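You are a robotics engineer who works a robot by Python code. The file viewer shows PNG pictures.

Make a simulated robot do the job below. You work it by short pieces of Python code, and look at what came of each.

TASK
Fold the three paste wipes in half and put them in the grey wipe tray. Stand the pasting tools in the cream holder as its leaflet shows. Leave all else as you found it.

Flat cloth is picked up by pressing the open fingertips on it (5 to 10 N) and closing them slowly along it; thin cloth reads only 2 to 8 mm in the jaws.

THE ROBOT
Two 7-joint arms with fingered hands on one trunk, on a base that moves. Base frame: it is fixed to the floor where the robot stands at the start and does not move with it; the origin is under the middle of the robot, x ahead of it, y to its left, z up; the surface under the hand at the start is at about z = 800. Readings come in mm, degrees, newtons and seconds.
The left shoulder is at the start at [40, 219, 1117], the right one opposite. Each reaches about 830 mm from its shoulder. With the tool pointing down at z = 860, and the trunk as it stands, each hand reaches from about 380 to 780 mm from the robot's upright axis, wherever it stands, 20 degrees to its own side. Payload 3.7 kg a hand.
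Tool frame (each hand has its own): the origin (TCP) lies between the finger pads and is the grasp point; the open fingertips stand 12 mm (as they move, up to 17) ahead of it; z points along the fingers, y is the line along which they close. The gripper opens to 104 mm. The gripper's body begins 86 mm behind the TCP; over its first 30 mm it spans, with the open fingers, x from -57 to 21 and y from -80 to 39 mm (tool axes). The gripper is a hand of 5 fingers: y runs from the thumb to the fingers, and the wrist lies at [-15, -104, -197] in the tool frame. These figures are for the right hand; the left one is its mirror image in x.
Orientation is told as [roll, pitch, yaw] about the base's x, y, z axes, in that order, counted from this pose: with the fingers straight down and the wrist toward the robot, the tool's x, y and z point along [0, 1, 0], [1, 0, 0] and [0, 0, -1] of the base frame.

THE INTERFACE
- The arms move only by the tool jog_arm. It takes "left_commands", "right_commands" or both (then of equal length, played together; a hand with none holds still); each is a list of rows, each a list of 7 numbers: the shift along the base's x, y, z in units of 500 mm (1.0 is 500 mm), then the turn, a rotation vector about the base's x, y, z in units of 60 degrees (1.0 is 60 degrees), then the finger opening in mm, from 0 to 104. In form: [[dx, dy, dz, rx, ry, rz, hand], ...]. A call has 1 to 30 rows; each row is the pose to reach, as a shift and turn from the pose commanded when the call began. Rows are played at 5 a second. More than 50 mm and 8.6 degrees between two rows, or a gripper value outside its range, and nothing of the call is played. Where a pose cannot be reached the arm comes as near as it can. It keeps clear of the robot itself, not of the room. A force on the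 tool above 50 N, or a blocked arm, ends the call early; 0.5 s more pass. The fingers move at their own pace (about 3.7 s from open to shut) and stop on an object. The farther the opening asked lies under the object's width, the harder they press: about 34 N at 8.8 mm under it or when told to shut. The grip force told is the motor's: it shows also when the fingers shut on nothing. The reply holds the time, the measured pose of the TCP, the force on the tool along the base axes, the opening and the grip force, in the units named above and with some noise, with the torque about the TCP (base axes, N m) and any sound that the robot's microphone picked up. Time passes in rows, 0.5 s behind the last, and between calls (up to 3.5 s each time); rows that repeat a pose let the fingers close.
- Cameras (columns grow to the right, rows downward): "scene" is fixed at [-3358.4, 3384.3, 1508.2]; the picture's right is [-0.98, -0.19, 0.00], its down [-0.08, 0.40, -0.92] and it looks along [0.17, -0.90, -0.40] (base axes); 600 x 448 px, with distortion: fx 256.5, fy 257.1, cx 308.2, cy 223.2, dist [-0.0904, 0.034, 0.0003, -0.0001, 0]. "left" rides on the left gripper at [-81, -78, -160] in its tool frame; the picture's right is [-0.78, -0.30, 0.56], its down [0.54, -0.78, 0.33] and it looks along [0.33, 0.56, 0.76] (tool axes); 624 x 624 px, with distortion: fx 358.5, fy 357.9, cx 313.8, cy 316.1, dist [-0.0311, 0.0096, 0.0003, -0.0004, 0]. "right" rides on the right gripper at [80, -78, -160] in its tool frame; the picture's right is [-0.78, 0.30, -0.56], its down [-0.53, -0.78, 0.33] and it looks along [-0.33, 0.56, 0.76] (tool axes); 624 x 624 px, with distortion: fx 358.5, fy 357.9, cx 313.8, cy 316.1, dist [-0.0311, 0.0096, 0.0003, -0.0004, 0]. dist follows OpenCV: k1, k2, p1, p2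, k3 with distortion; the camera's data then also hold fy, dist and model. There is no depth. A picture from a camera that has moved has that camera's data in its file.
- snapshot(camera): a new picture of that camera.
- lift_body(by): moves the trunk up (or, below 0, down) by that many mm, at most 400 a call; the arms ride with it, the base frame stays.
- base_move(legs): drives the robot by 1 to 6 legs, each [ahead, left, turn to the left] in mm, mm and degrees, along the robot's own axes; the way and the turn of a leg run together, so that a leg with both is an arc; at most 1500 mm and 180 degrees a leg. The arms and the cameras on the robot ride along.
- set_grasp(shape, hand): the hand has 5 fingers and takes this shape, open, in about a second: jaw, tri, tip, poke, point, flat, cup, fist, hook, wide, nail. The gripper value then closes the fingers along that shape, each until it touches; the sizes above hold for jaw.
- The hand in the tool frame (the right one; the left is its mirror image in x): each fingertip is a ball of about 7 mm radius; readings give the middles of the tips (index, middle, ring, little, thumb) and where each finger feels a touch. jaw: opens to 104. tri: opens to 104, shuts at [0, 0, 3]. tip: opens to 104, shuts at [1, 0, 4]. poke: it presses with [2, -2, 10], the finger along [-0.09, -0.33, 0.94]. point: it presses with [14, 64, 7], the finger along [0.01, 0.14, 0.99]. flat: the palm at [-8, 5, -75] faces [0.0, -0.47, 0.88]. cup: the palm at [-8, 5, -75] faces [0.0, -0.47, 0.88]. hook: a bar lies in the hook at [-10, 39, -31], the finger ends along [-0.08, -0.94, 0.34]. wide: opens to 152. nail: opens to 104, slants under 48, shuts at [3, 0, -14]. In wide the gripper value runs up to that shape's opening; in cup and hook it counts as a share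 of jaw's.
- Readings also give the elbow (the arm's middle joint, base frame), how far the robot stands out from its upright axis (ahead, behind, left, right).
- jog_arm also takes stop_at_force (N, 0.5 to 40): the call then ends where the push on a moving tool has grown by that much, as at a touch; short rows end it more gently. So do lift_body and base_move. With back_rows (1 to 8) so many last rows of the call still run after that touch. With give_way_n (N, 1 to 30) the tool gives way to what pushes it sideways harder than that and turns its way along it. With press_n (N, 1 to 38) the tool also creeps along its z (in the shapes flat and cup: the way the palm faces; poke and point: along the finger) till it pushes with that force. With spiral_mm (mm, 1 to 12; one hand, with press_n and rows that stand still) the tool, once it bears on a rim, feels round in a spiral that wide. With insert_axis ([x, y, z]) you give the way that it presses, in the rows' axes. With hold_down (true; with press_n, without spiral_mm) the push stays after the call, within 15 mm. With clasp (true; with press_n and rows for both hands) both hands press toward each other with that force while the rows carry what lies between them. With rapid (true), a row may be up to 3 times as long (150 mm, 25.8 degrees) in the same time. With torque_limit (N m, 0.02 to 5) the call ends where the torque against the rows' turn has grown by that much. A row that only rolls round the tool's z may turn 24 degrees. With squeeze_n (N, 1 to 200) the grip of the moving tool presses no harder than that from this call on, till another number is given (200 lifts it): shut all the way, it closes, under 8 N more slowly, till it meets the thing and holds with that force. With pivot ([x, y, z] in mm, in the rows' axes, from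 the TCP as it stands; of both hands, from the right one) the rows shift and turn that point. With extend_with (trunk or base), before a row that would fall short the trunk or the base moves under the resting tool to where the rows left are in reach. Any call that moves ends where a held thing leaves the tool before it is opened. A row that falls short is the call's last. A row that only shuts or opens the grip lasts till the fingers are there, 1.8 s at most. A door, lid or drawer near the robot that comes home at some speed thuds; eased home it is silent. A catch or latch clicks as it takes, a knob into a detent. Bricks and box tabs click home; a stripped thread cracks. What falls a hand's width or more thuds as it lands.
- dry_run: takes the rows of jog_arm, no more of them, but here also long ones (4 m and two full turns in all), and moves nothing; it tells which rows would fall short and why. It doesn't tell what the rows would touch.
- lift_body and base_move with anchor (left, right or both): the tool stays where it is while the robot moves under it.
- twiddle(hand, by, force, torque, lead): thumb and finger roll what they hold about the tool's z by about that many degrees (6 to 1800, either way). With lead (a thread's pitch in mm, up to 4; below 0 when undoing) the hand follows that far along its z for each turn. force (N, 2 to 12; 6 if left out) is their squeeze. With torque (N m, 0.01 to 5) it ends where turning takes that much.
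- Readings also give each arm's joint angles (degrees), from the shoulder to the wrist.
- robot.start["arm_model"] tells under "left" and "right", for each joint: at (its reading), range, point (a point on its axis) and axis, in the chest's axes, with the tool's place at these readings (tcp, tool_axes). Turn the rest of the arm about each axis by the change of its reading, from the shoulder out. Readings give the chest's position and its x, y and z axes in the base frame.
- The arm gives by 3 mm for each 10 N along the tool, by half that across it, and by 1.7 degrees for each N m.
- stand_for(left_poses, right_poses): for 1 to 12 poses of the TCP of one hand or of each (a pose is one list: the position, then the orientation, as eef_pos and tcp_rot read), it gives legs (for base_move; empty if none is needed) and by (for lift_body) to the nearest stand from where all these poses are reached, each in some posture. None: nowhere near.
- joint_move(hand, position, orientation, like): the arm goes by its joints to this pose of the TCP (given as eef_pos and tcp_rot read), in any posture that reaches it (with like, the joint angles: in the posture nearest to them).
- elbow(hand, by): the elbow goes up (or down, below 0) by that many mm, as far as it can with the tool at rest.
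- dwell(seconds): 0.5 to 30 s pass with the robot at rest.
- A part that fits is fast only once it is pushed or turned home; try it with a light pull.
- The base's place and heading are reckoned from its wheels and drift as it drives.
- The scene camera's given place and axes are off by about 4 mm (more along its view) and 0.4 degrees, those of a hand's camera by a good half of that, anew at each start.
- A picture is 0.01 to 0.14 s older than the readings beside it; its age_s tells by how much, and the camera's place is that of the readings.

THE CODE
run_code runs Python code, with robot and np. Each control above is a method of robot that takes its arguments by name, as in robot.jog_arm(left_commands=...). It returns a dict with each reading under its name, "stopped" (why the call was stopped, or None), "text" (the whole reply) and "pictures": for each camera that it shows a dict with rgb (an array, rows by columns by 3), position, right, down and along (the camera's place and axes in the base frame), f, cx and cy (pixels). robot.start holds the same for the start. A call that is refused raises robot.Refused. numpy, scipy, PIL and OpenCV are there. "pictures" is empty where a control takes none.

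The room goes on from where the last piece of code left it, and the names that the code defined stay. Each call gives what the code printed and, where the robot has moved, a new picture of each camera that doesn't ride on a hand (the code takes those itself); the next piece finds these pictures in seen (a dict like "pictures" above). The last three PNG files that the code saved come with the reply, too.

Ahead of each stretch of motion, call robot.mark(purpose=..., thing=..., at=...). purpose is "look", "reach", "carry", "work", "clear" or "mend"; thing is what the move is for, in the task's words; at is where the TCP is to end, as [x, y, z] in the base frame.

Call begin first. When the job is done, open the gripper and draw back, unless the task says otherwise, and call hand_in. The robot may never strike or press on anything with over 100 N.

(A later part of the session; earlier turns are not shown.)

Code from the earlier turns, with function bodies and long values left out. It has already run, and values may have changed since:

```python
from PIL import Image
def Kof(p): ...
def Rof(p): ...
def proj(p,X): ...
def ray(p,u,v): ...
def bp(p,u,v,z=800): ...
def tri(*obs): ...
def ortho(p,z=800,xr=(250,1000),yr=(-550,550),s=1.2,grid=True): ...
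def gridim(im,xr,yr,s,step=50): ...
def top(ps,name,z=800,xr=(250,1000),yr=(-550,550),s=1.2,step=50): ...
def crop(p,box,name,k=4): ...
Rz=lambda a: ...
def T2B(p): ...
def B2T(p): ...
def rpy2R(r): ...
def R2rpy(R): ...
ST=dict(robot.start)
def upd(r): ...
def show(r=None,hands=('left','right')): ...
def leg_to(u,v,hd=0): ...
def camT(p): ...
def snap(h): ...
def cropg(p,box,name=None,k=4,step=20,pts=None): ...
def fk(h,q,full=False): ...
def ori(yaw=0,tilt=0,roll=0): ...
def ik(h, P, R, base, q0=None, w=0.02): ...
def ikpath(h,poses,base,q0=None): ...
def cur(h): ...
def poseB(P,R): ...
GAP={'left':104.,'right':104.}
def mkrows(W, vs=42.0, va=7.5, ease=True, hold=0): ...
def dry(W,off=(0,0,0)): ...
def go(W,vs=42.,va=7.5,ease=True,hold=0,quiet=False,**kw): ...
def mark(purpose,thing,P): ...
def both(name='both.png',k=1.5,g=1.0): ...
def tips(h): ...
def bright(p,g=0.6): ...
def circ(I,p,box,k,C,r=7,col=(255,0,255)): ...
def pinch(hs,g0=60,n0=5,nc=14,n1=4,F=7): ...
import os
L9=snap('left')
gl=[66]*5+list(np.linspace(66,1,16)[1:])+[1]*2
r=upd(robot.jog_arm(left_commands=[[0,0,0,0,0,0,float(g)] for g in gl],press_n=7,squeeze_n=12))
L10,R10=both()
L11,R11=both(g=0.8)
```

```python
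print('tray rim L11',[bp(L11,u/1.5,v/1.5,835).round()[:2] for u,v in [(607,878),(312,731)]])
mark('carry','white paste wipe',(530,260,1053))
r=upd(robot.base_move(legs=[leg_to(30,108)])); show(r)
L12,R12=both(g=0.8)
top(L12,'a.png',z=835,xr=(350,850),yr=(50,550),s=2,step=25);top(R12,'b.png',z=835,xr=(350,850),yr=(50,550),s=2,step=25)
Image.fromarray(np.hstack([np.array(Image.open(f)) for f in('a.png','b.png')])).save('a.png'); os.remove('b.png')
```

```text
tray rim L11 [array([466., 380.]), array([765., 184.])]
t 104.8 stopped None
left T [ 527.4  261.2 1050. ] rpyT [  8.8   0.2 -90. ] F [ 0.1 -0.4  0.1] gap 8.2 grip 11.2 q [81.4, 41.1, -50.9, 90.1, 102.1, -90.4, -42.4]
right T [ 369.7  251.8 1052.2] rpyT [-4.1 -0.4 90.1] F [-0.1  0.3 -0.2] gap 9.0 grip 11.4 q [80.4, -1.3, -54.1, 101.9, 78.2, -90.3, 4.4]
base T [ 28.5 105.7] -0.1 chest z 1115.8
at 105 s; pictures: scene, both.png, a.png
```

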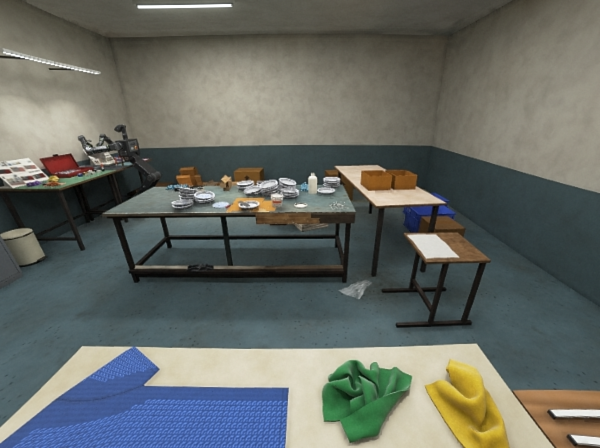

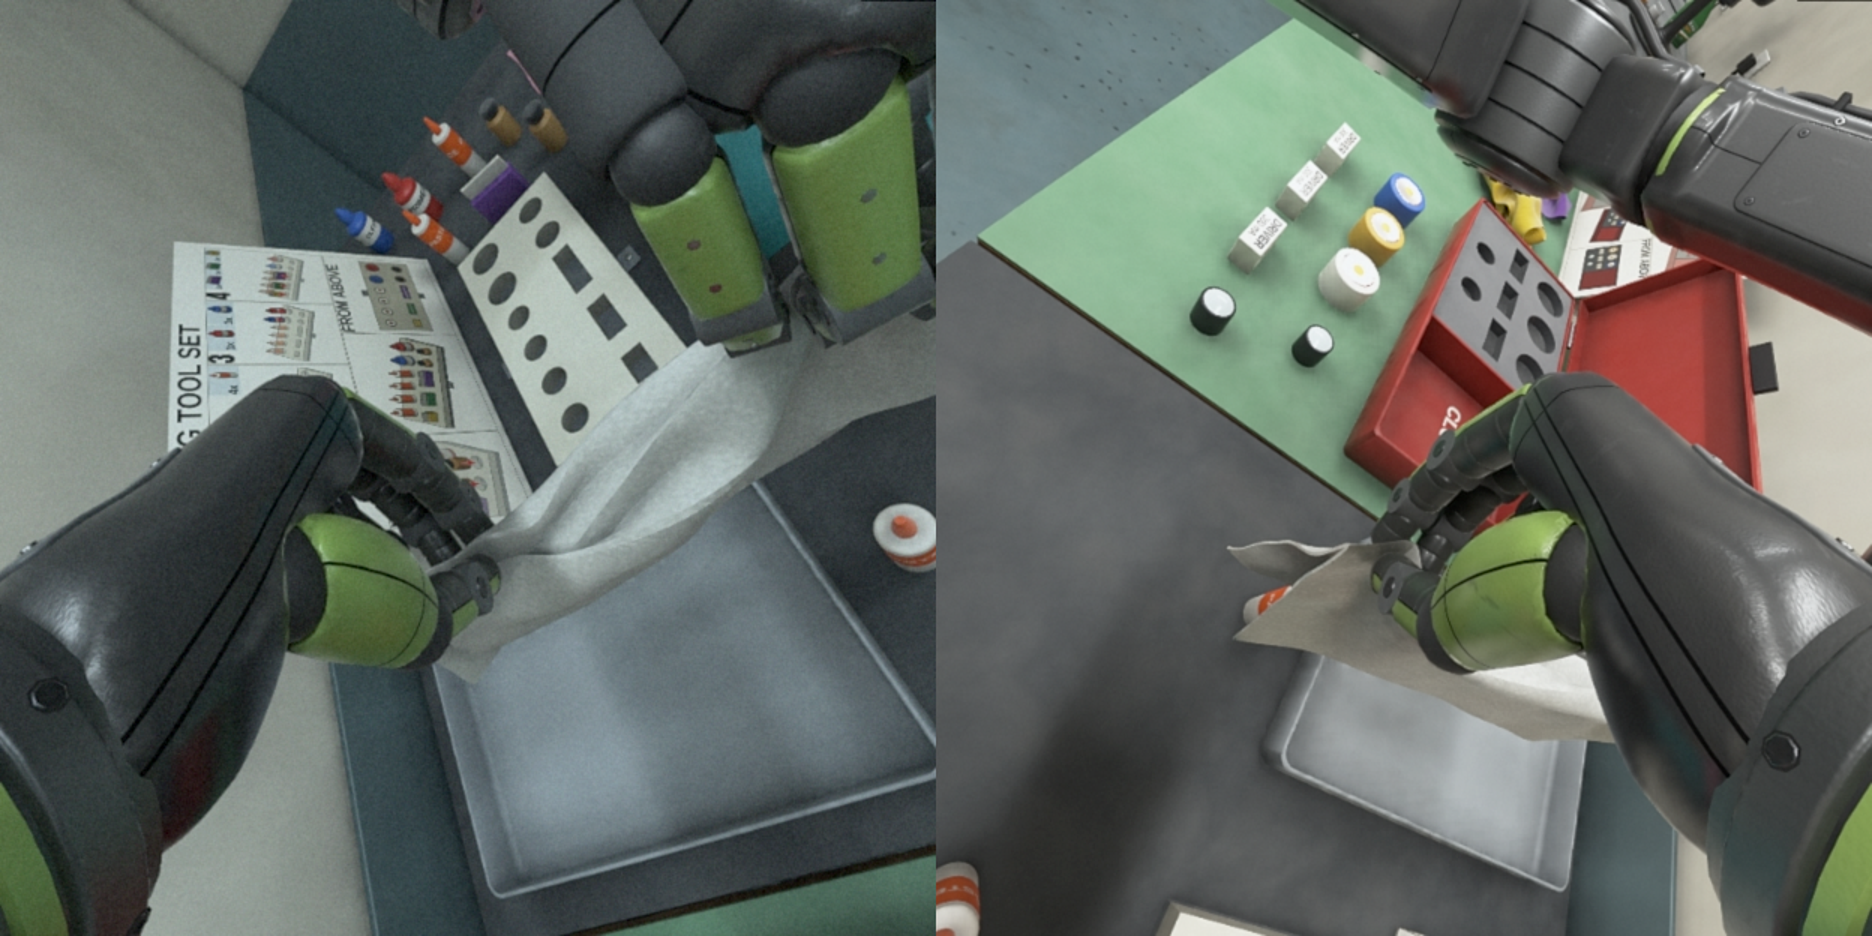

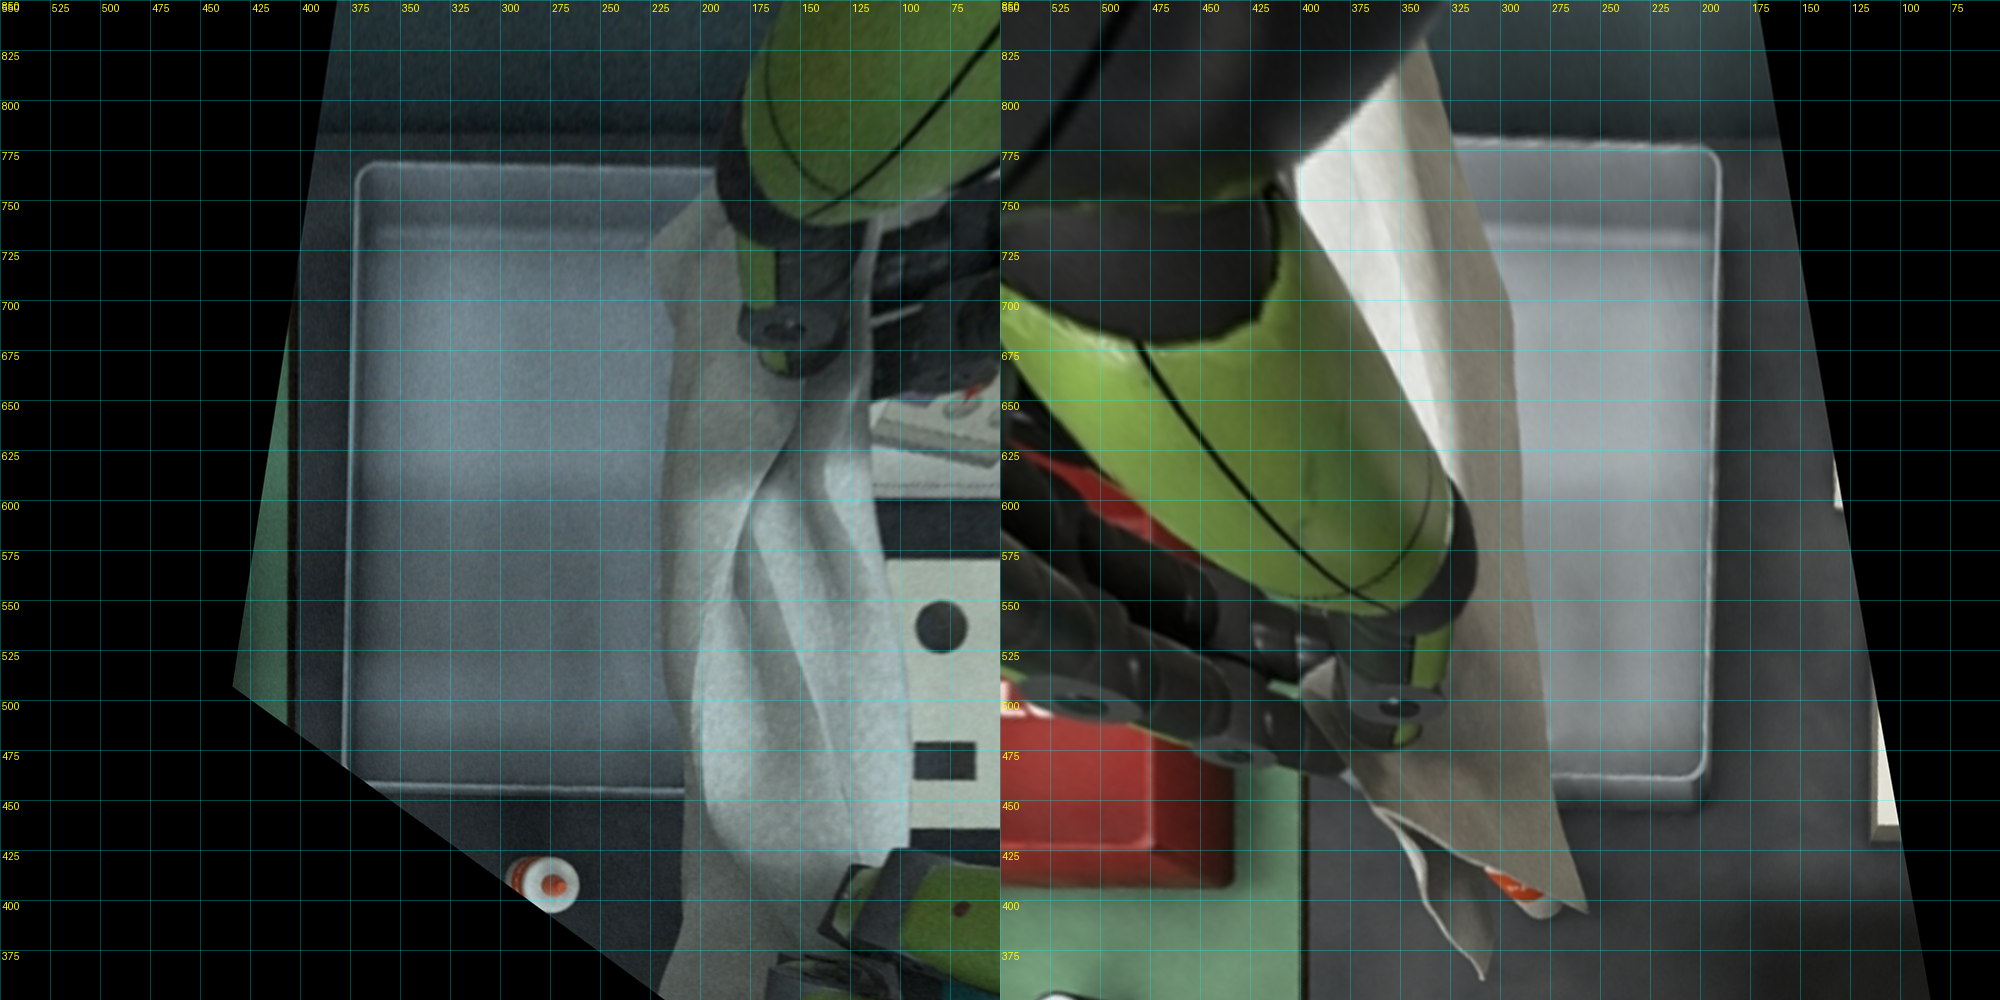

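```python
def layW(uL,uR,vend,zf=0,g=1):
    pts=[(None,1030,0),(352,965,4),(335,905,8),(292,862,12),(vend,840,14)]
    W={'left':[],'right':[]}
    for v,z,ro in pts:
        if v is None:
            W['left'].append(((uL-25,325,z),ori(-90,18,ro),g)); W['right'].append(((uR-25,321,z+3),ori(90,8,ro),g))
        else:
            W['left'].append(((uL,v,z+zf),ori(-90,20,ro),g)); W['right'].append(((uR,v-2,z+zf+3),ori(90,10,ro),g))
    return W
W=layW(686,522,245); dry(W)
```

```text
every row is in reach
left fingertips at the last pose, as now bent (base frame): [[628.0, 353.0, 831.0], [643.0, 356.0, 837.0], [656.0, 362.0, 846.0], [668.0, 360.0, 864.0], [627.0, 366.0, 840.0]]
right fingertips at the last pose, as now bent (base frame): [[460.0, 345.0, 843.0], [476.0, 345.0, 846.0], [493.0, 345.0, 850.0], [506.0, 348.0, 865.0], [467.0, 333.0, 843.0]]
at 105 s; pictures: scene
```

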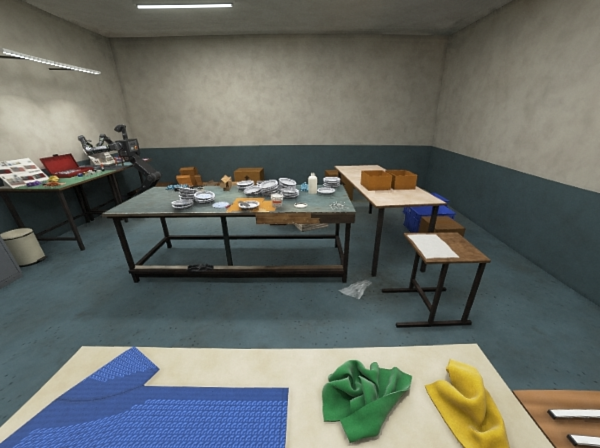

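```python
mark('carry','white paste wipe',(686,245,840))
go({h:W[h][:2] for h in W},vs=28)
L13,R13=both(g=0.8)
```

```text
t 107.4 stopped None
left T [684.9 352.  965.1] rpyT [ 20.2   3.8 -88.7] F [-0.6 -0.4  0.1] gap 8.2 grip 12.0 q [80.6, 31.9, -53.5, 50.4, 91.2, -82.5, -81.9]
right T [521.8 349.7 968.1] rpyT [-10.   -3.9  90.5] F [1.  0.  0.2] gap 9.0 grip 12.0 q [94.1, -10.5, -87.2, 58.5, 100.2, -52.4, -27.0]
base T [ 28.5 105.6] -0.1 chest z 1115.9
  > left joints allow a turn about the tool's z of: [20.0, -70.0]
  > right joints allow a turn about the tool's z of: [90.0, -20.0]
at 108 s; pictures: scene, both.png
```

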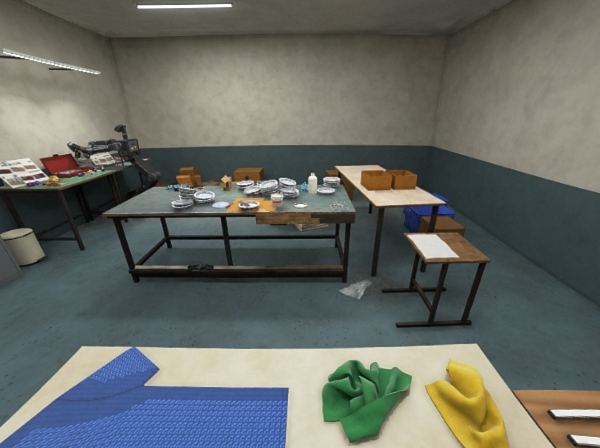

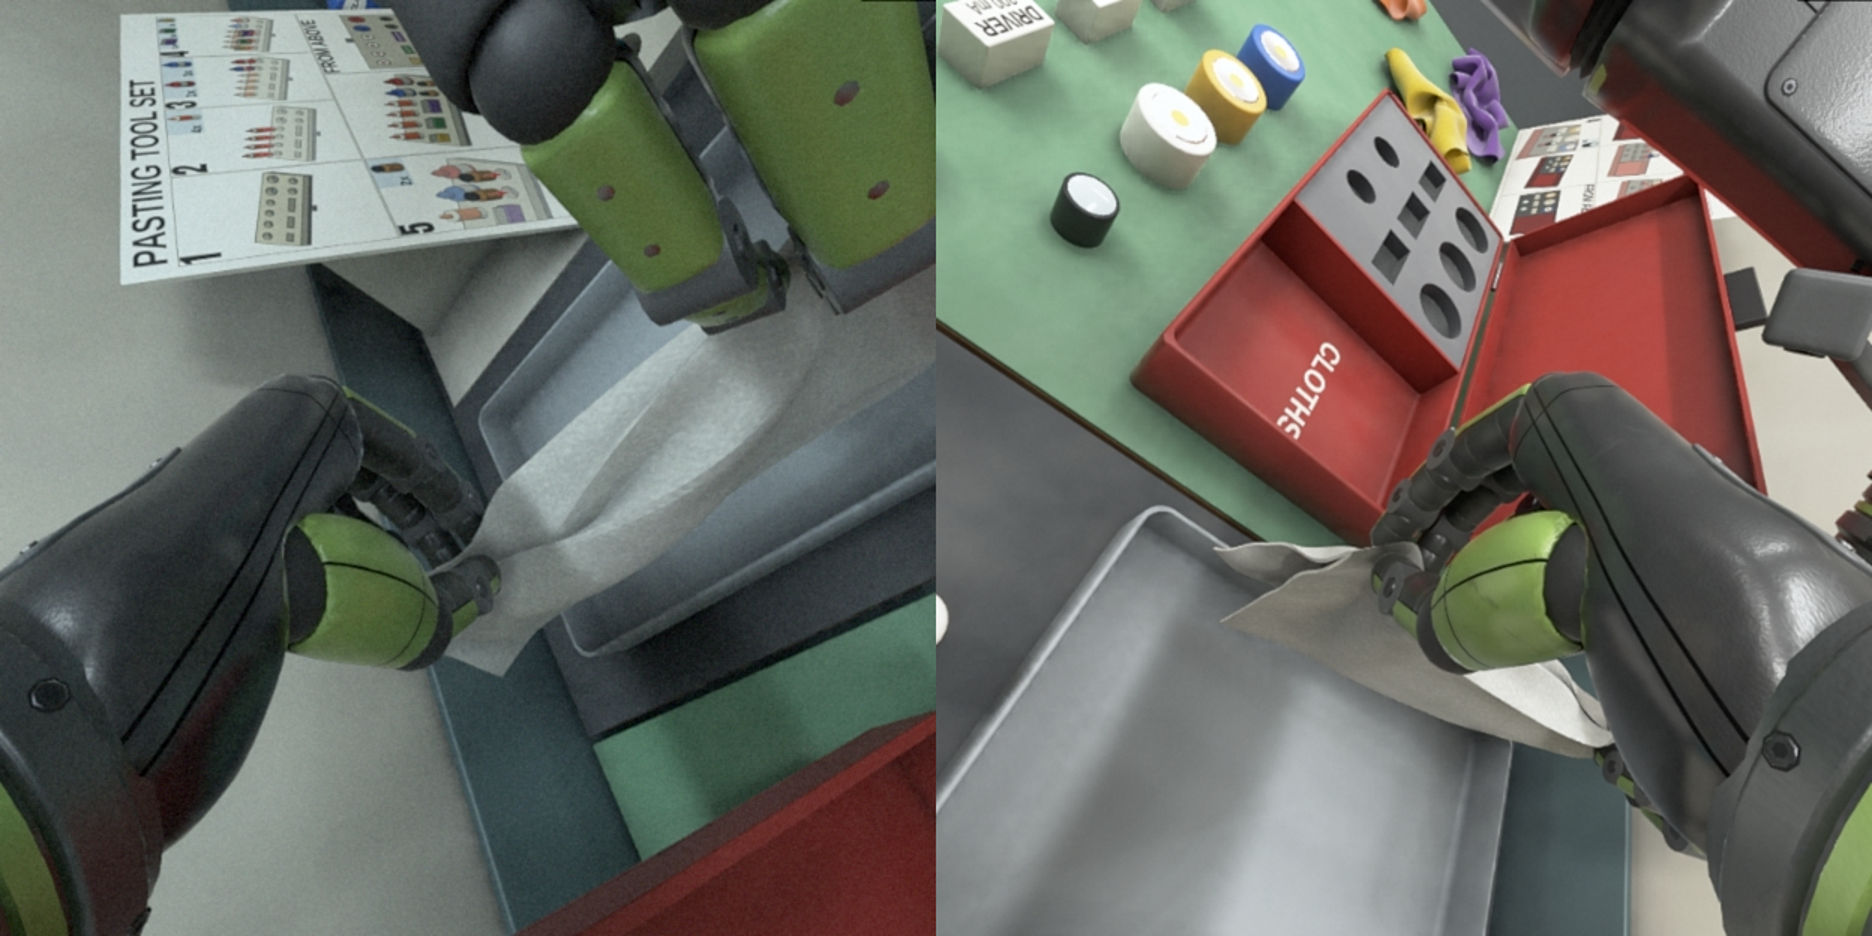

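```python
P,_=cur('right')
for uv in ((190,415),(185,365)):
    d=ray(R13,*uv); o=R13['position']
    print([( (o+d*t).round(), round(np.linalg.norm(o+d*t-P))) for t in (260,280,300)])
W=layW(689,525,245)
go({h:W[h][2:] for h in W},vs=16,hold=1)
L14,R14=both(g=0.8)
```

```text
[(array([509., 335., 873.]), 97), (array([516., 340., 856.]), 113), (array([523., 346., 838.]), 130)]
[(array([489., 361., 876.]), 99), (array([494., 369., 858.]), 115), (array([500., 376., 841.]), 132)]
t 112.0 stopped None
left T [689.7 244.9 840.4] rpyT [ 20.4  13.  -85.2] F [-1.4 -0.1  0.2] gap 8.2 grip 12.0 q [72.1, 20.9, -63.7, 54.3, 77.1, -67.7, -67.6]
right T [524.1 243.4 843.7] rpyT [-10.4 -13.6  92.7] F [ 1.7  0.1 -0.6] gap 9.0 grip 11.9 q [76.4, 13.0, -89.6, 79.3, 98.1, -36.2, -39.8]
base T [ 28.6 105.7] -0.1 chest z 1115.6
  > left joints allow a turn about the tool's z of: [20.0, -60.0]
  > right joints allow a turn about the tool's z of: [10.0, -80.0]
at 112 s; pictures: scene, both.png
```

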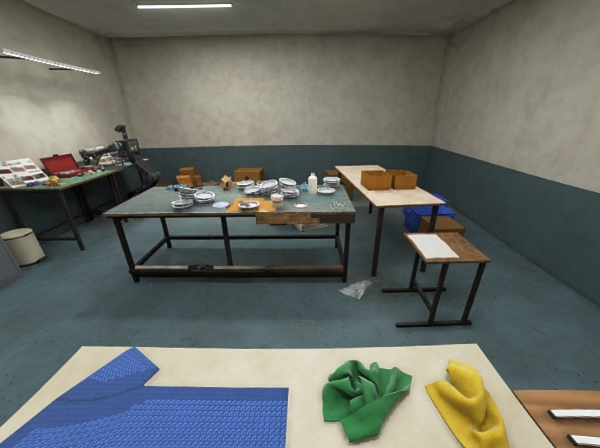

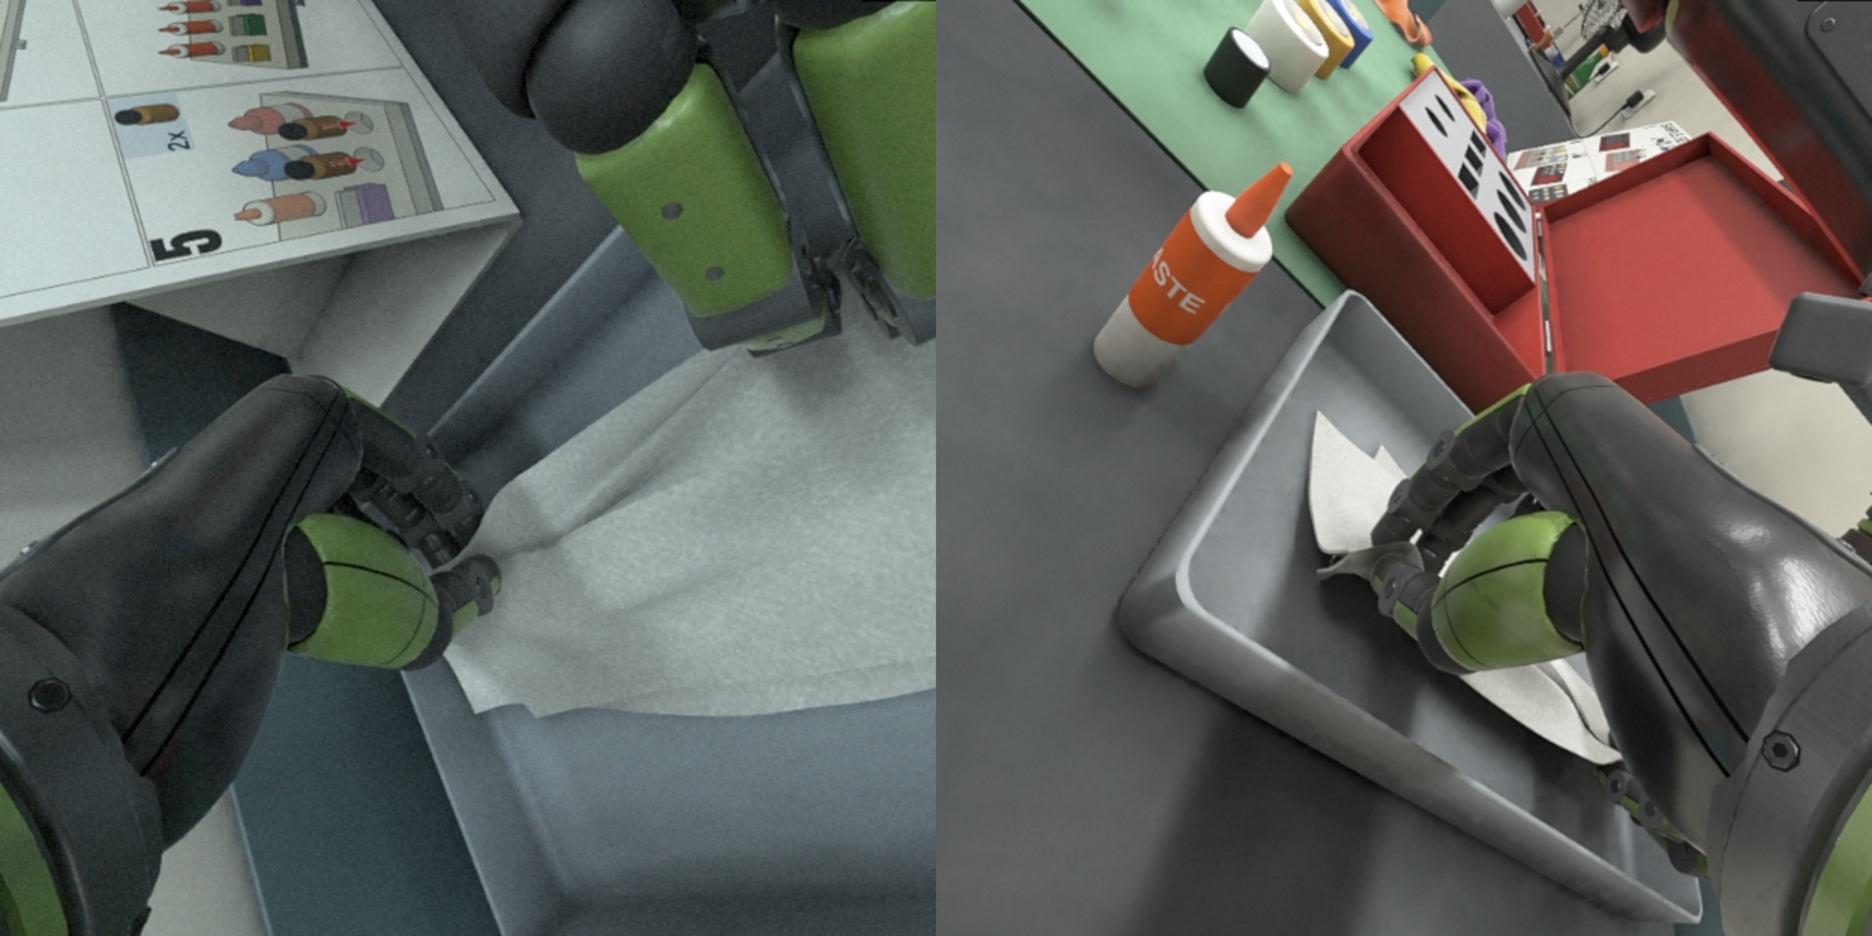

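```python
top(bright(L14,.8),'a.png',z=804,xr=(430,830),yr=(130,430),s=2.5,step=25);top(R14,'b.png',z=804,xr=(430,830),yr=(130,430),s=2.5,step=25)
def cat(fs,out='a.png',ax=1):
    A=np.concatenate([np.array(Image.open(f).convert('RGB')) for f in fs],ax)
    for f in fs: os.remove(f)
    Image.fromarray(A).save(out)
cat(['a.png','b.png'])
print(tips('left'),tips('right'))
```

```text
[[686.1 233.9 831.6]
 [702.8 233.7 836.6]
 [716.  236.4 847. ]
 [726.3 232.6 864.3]
 [688.3 245.3 839.9]] [[518.2 255.8 842.4]
 [534.4 252.1 846.2]
 [550.  249.  849.2]
 [563.7 249.9 865.4]
 [522.8 241.4 842.9]]
at 112 s; pictures: a.png
```

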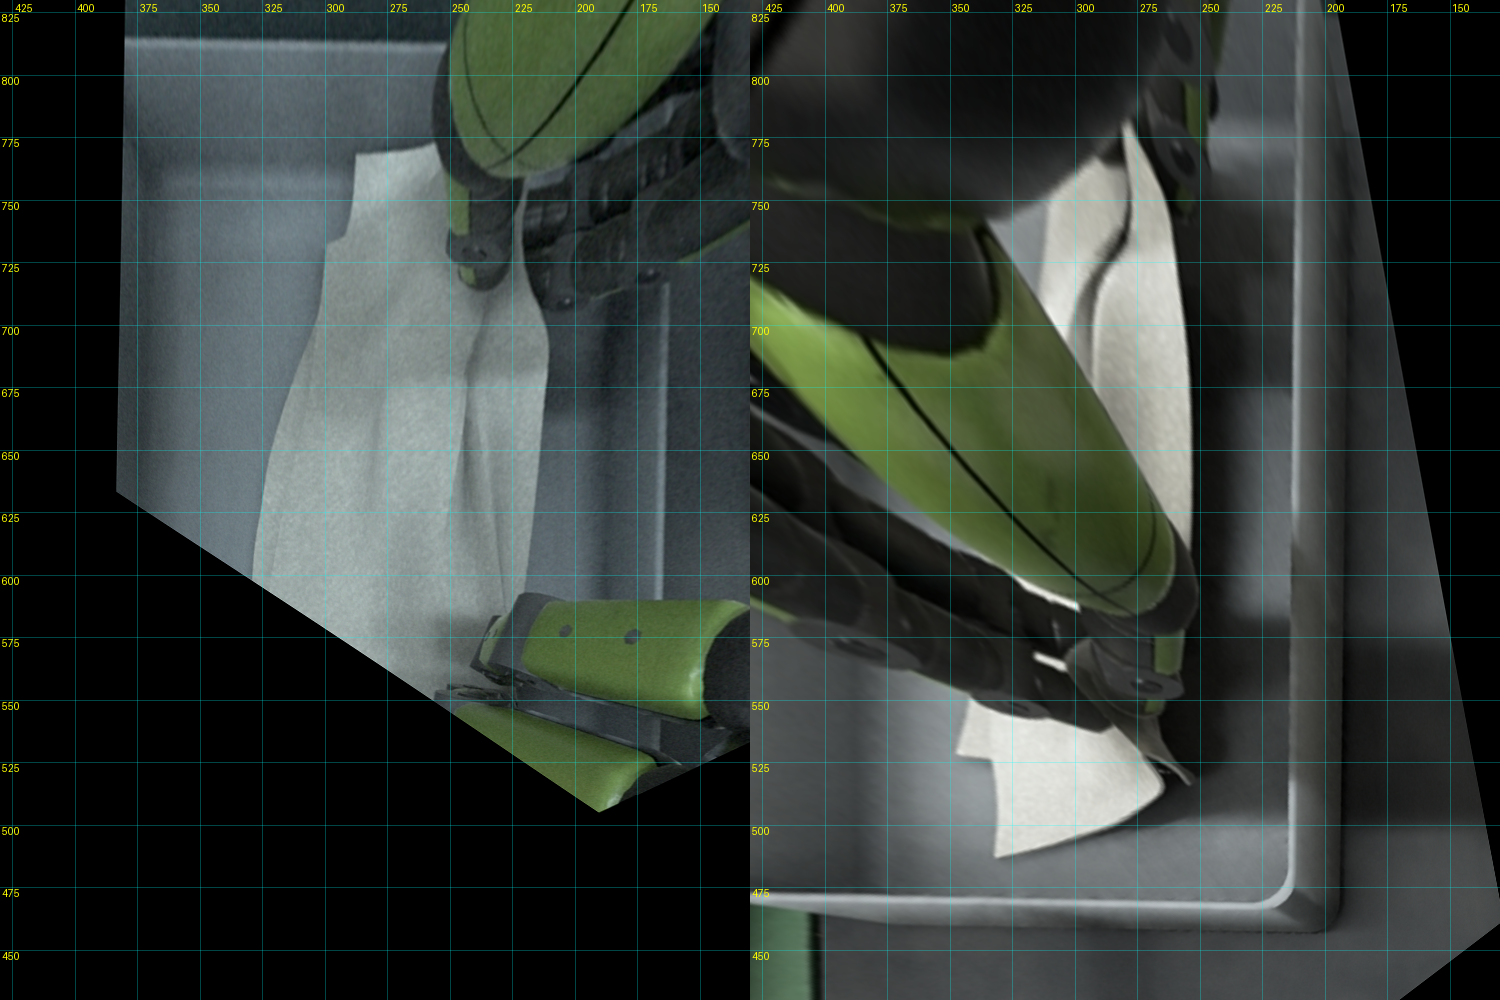

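```python
mark('clear','white paste wipe',(640,250,960))
go({'left':[((689,243,848),None,36)],'right':[((524,241,850),None,36)]},vs=5,hold=1,quiet=True)
go({'left':[((686,238,890),None,50),((640,255,960),ori(-90,14,4),66)],'right':[((522,236,892),None,50),((472,245,975),ori(90,6,4),66)]},vs=30)
L15,R15=both(g=0.8)
top(bright(L15,.8),'a.png',z=806,xr=(430,830),yr=(130,430),s=2.5,step=25);top(R15,'b.png',z=806,xr=(430,830),yr=(130,430),s=2.5,step=25); cat(['a.png','b.png'])
```

```text
t 114.8 stopped None
left T [639.5 255.6 960.5] rpyT [ 14.    3.8 -88.9] F [ 0.1 -0.4 -0.1] gap 65.9 grip 0.1 q [78.3, 29.3, -56.3, 65.9, 90.0, -82.1, -61.9]
right T [471.4 245.2 975.3] rpyT [-6.  -4.2 90.3] F [ 0.1 -0.3 -0.6] gap 65.9 grip 0.1 q [96.0, 11.4, -88.4, 89.2, 100.1, -51.4, -15.7]
base T [ 28.5 105.7] -0.1 chest z 1116.1
  > left joints allow a turn about the tool's z of: [50.0, -80.0]
  > right joints allow a turn about the tool's z of: [150.0, -80.0]
at 115 s; pictures: scene, both.png, a.png
```

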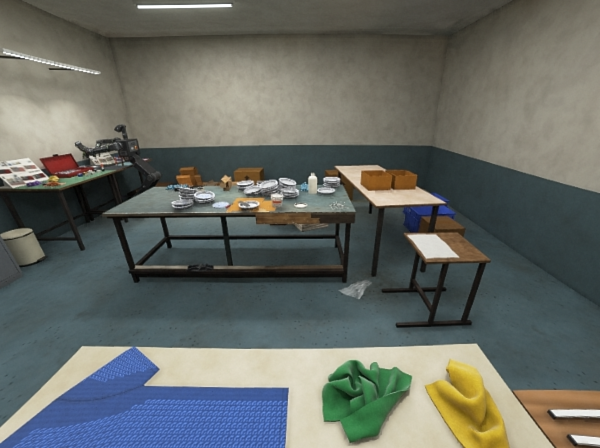

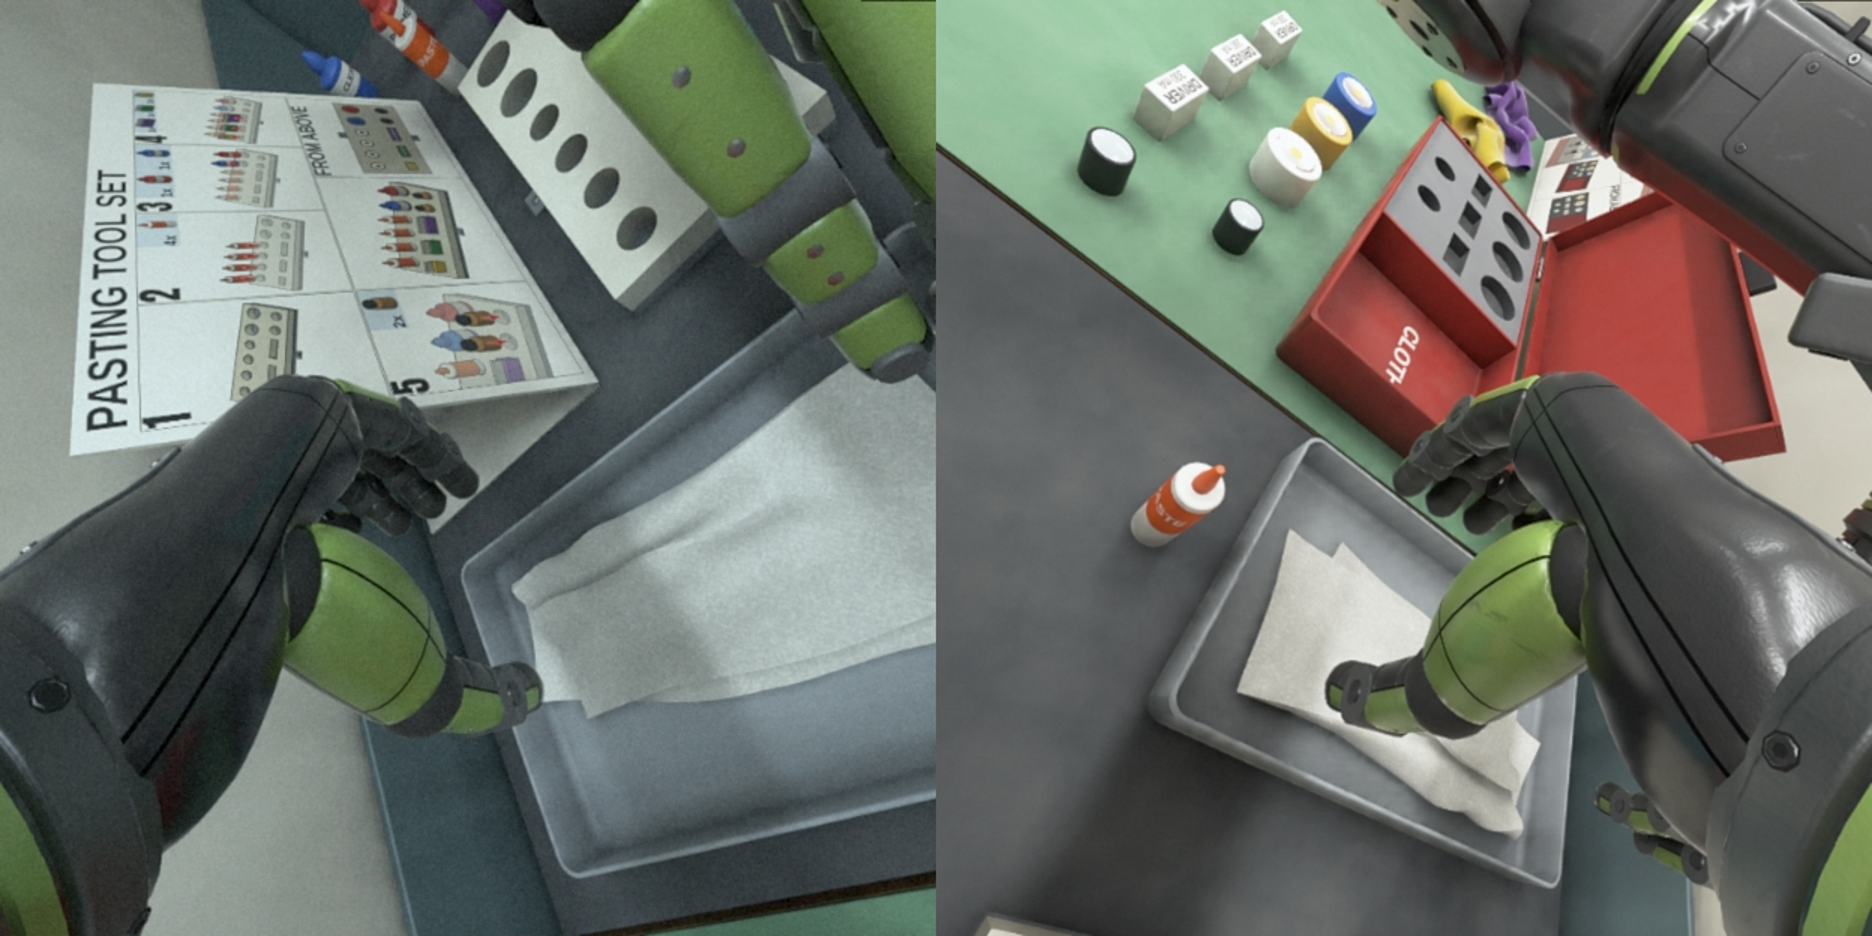

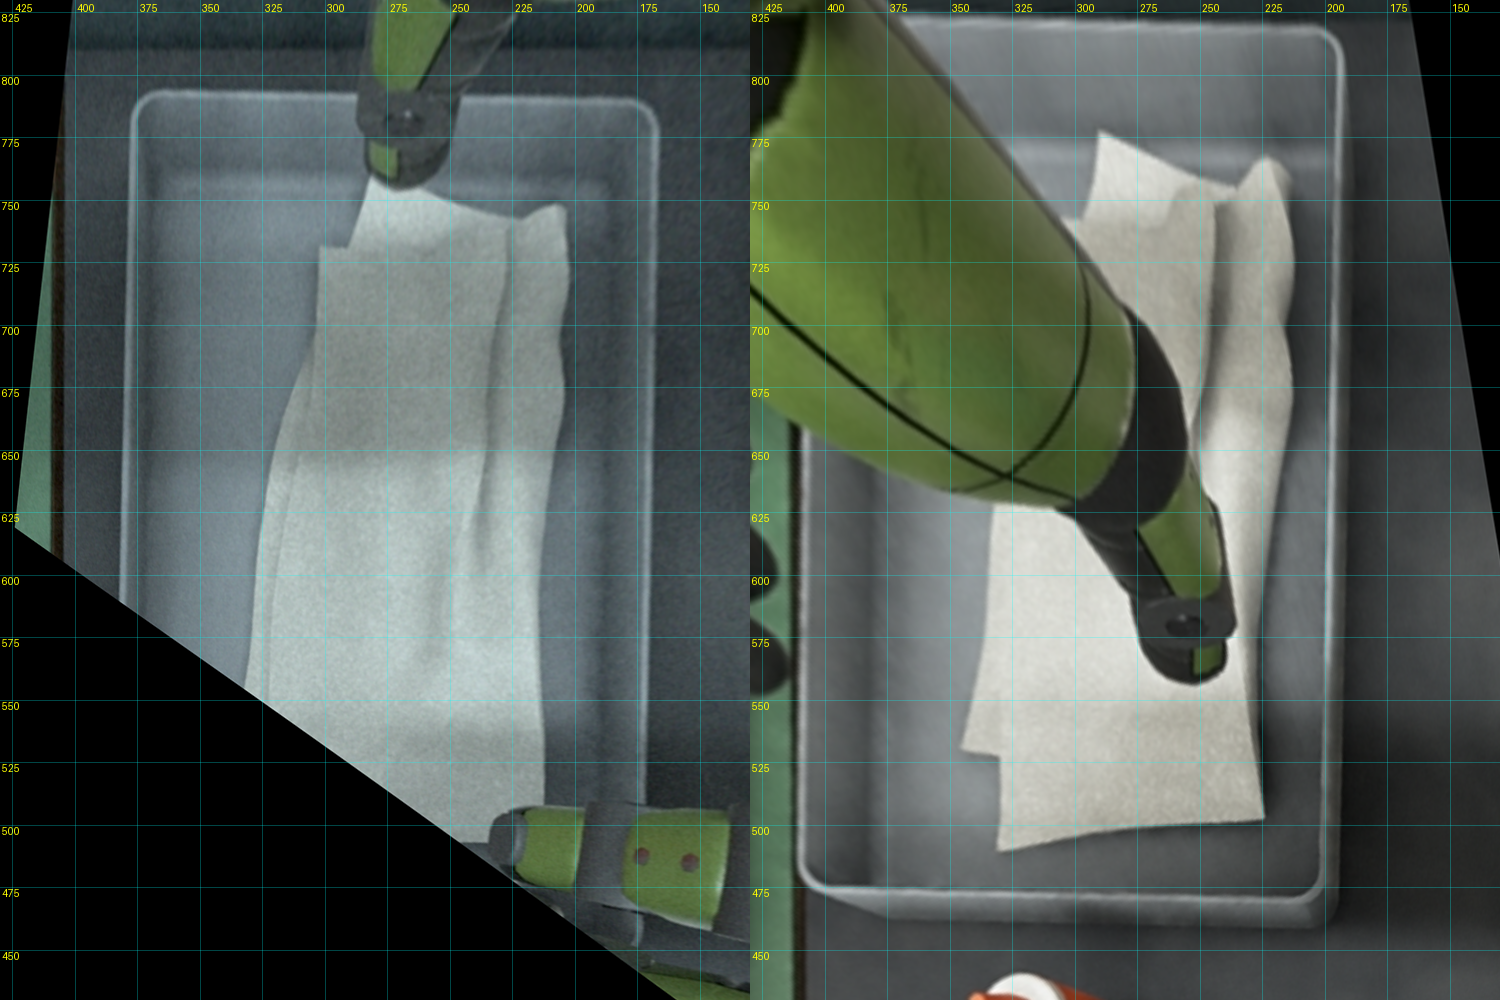

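```python
def snapavg(h,n=5):
    ps=[snap(h) for i in range(n)]; p=dict(ps[-1]); p['rgb']=np.mean([q['rgb'].astype(float) for q in ps],0).round().astype(np.uint8)
    for k in('position','right','down','along'): p[k]=np.mean([q[k] for q in ps],0)
    return p
L15,R15=snapavg('left'),snapavg('right')
def stretch(p,lo,hi): return {**p,'rgb':np.clip((p['rgb'].astype(float)-lo)*255/(hi-lo),0,255).astype(np.uint8)}
cropg(stretch(L15,60,210),(320,250,624,500),'a.png',5)
cropg(stretch(R15,80,255),(180,330,430,590),'b.png',5)
print(tri((L15,392,478),(R15,390,470)),tri((L15,343,390),(R15,388,557)))
```

```text
(array([719. , 301.6, 826.8]), [3.6, 2.6]) (array([728.7, 213.2, 830.5]), [3.0, 3.1])
at 115 s; pictures: a.png, b.png
```

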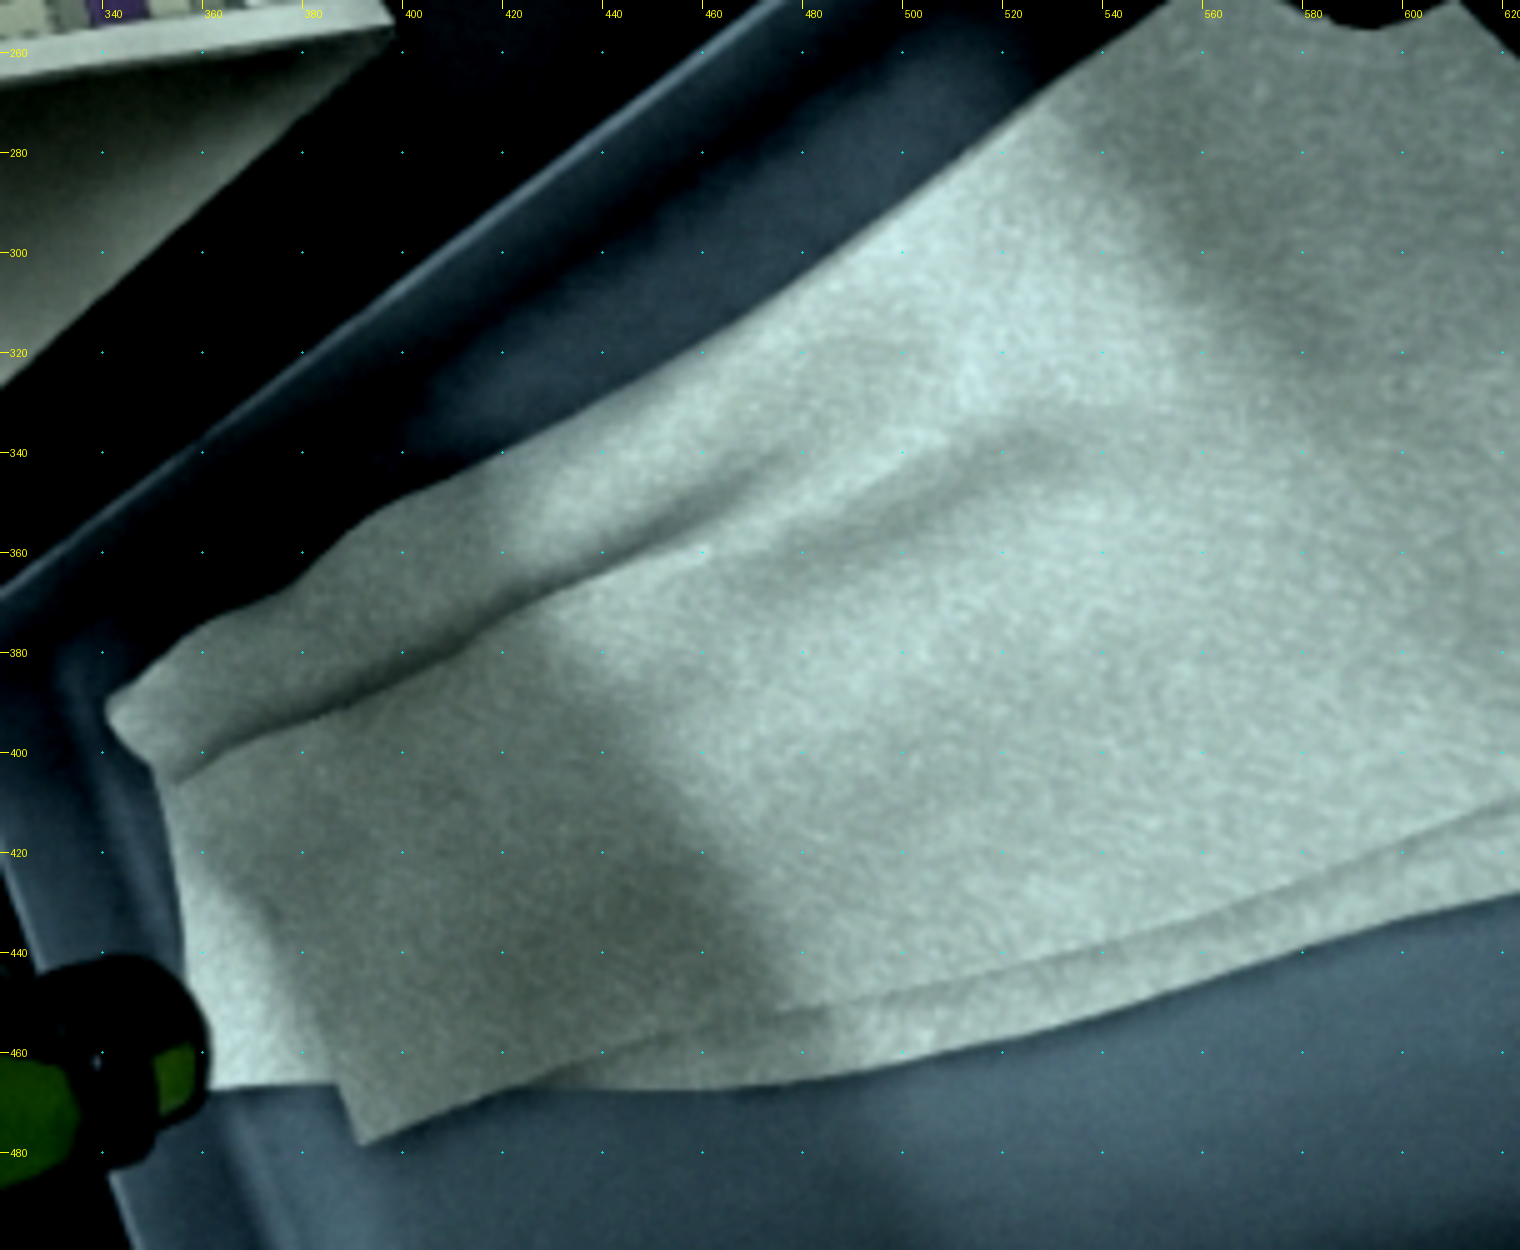

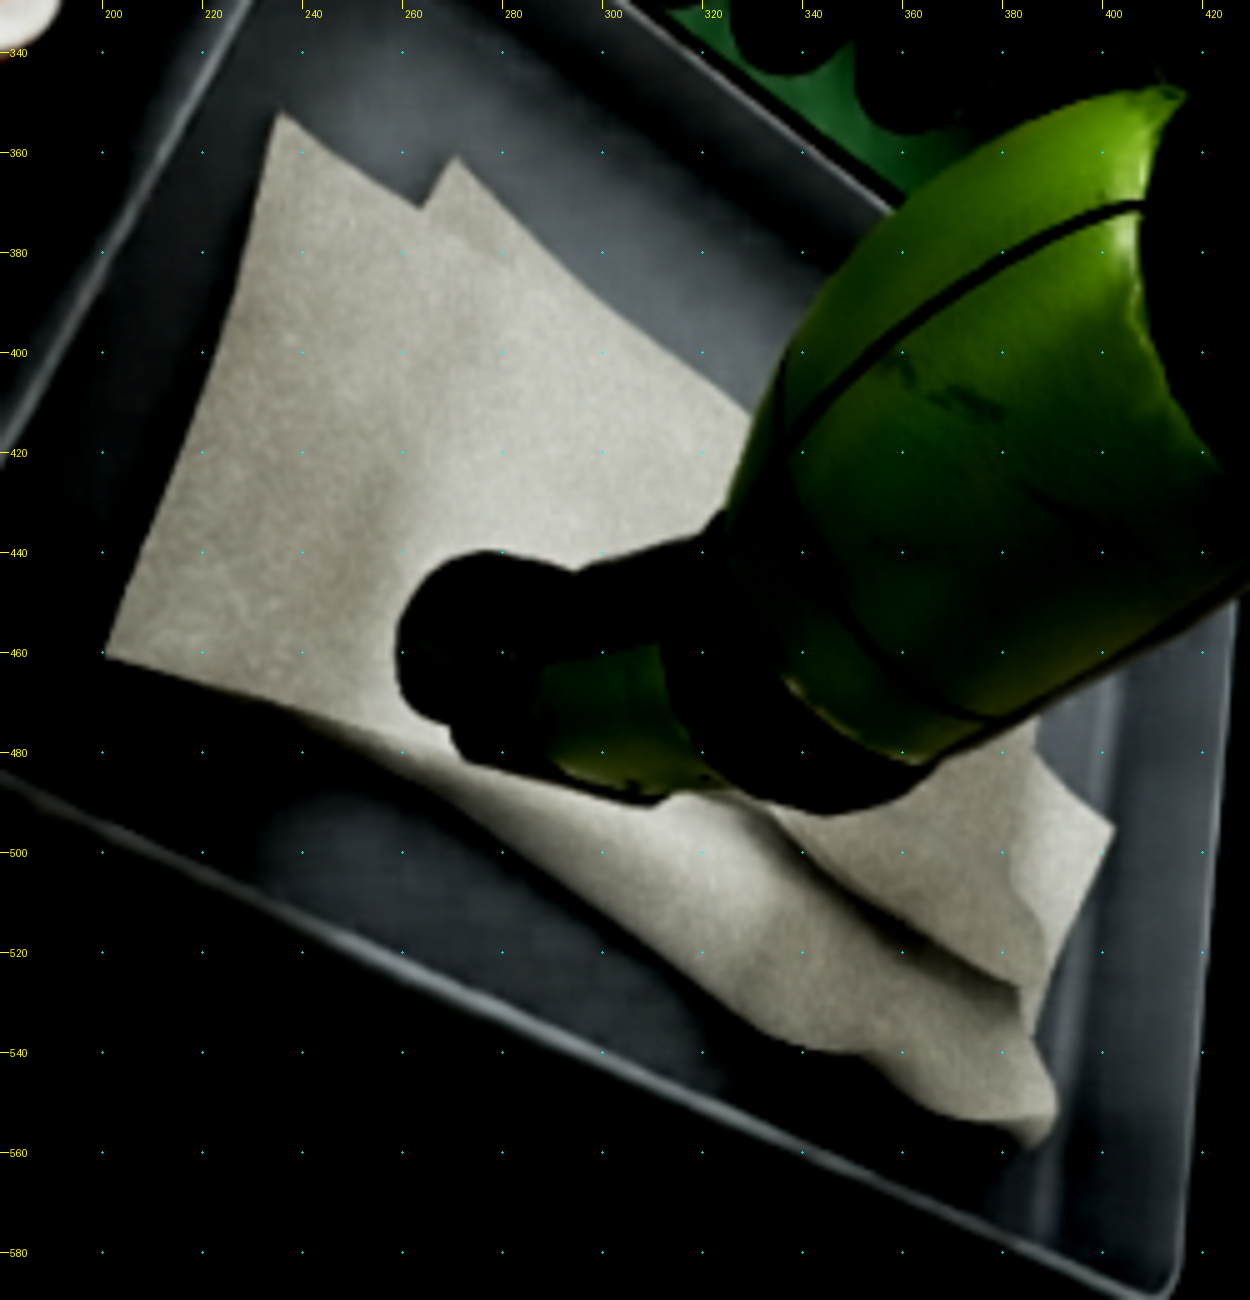

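```python
mark('work','white paste wipe',(715,298,850))
r=upd(robot.set_grasp(shape='poke',hand='left')); print(r['left_finger_gap'],r['left_fingertips']); GAP['left']=r['left_finger_gap']
Rp=ori(-30,25); tipT=np.array([-2,-2,10.])
Pp=np.array([718,298,845])-Rp@tipT
W={'left':[((680,280,940),ori(-65,18),None),(Pp,Rp,None)],'right':[((420,140,990),ori(90,3,2),66),((390,40,985),ori(90,1,1.2),66)]}
dry({h:[(P,R,GAP[h]) for P,R,g in W[h]] for h in W})
```

```text
0.0 [[-1.8, 5.8, 4.7], [8.8, -3.8, -40.6], [24.7, -6.6, -51.6], [39.5, -7.7, -55.2], [-10.5, 0.6, -38.6]]
every row is in reach
left fingertips at the last pose, as now bent (base frame): [[656.0, 420.0, 852.0], [631.0, 430.0, 892.0], [629.0, 446.0, 904.0], [630.0, 459.0, 911.0], [631.0, 411.0, 888.0]]
right fingertips at the last pose, as now bent (base frame): [[364.0, 148.0, 982.0], [380.0, 151.0, 982.0], [397.0, 154.0, 986.0], [411.0, 159.0, 999.0], [384.0, 70.0, 981.0]]
at 116 s; pictures: scene
```

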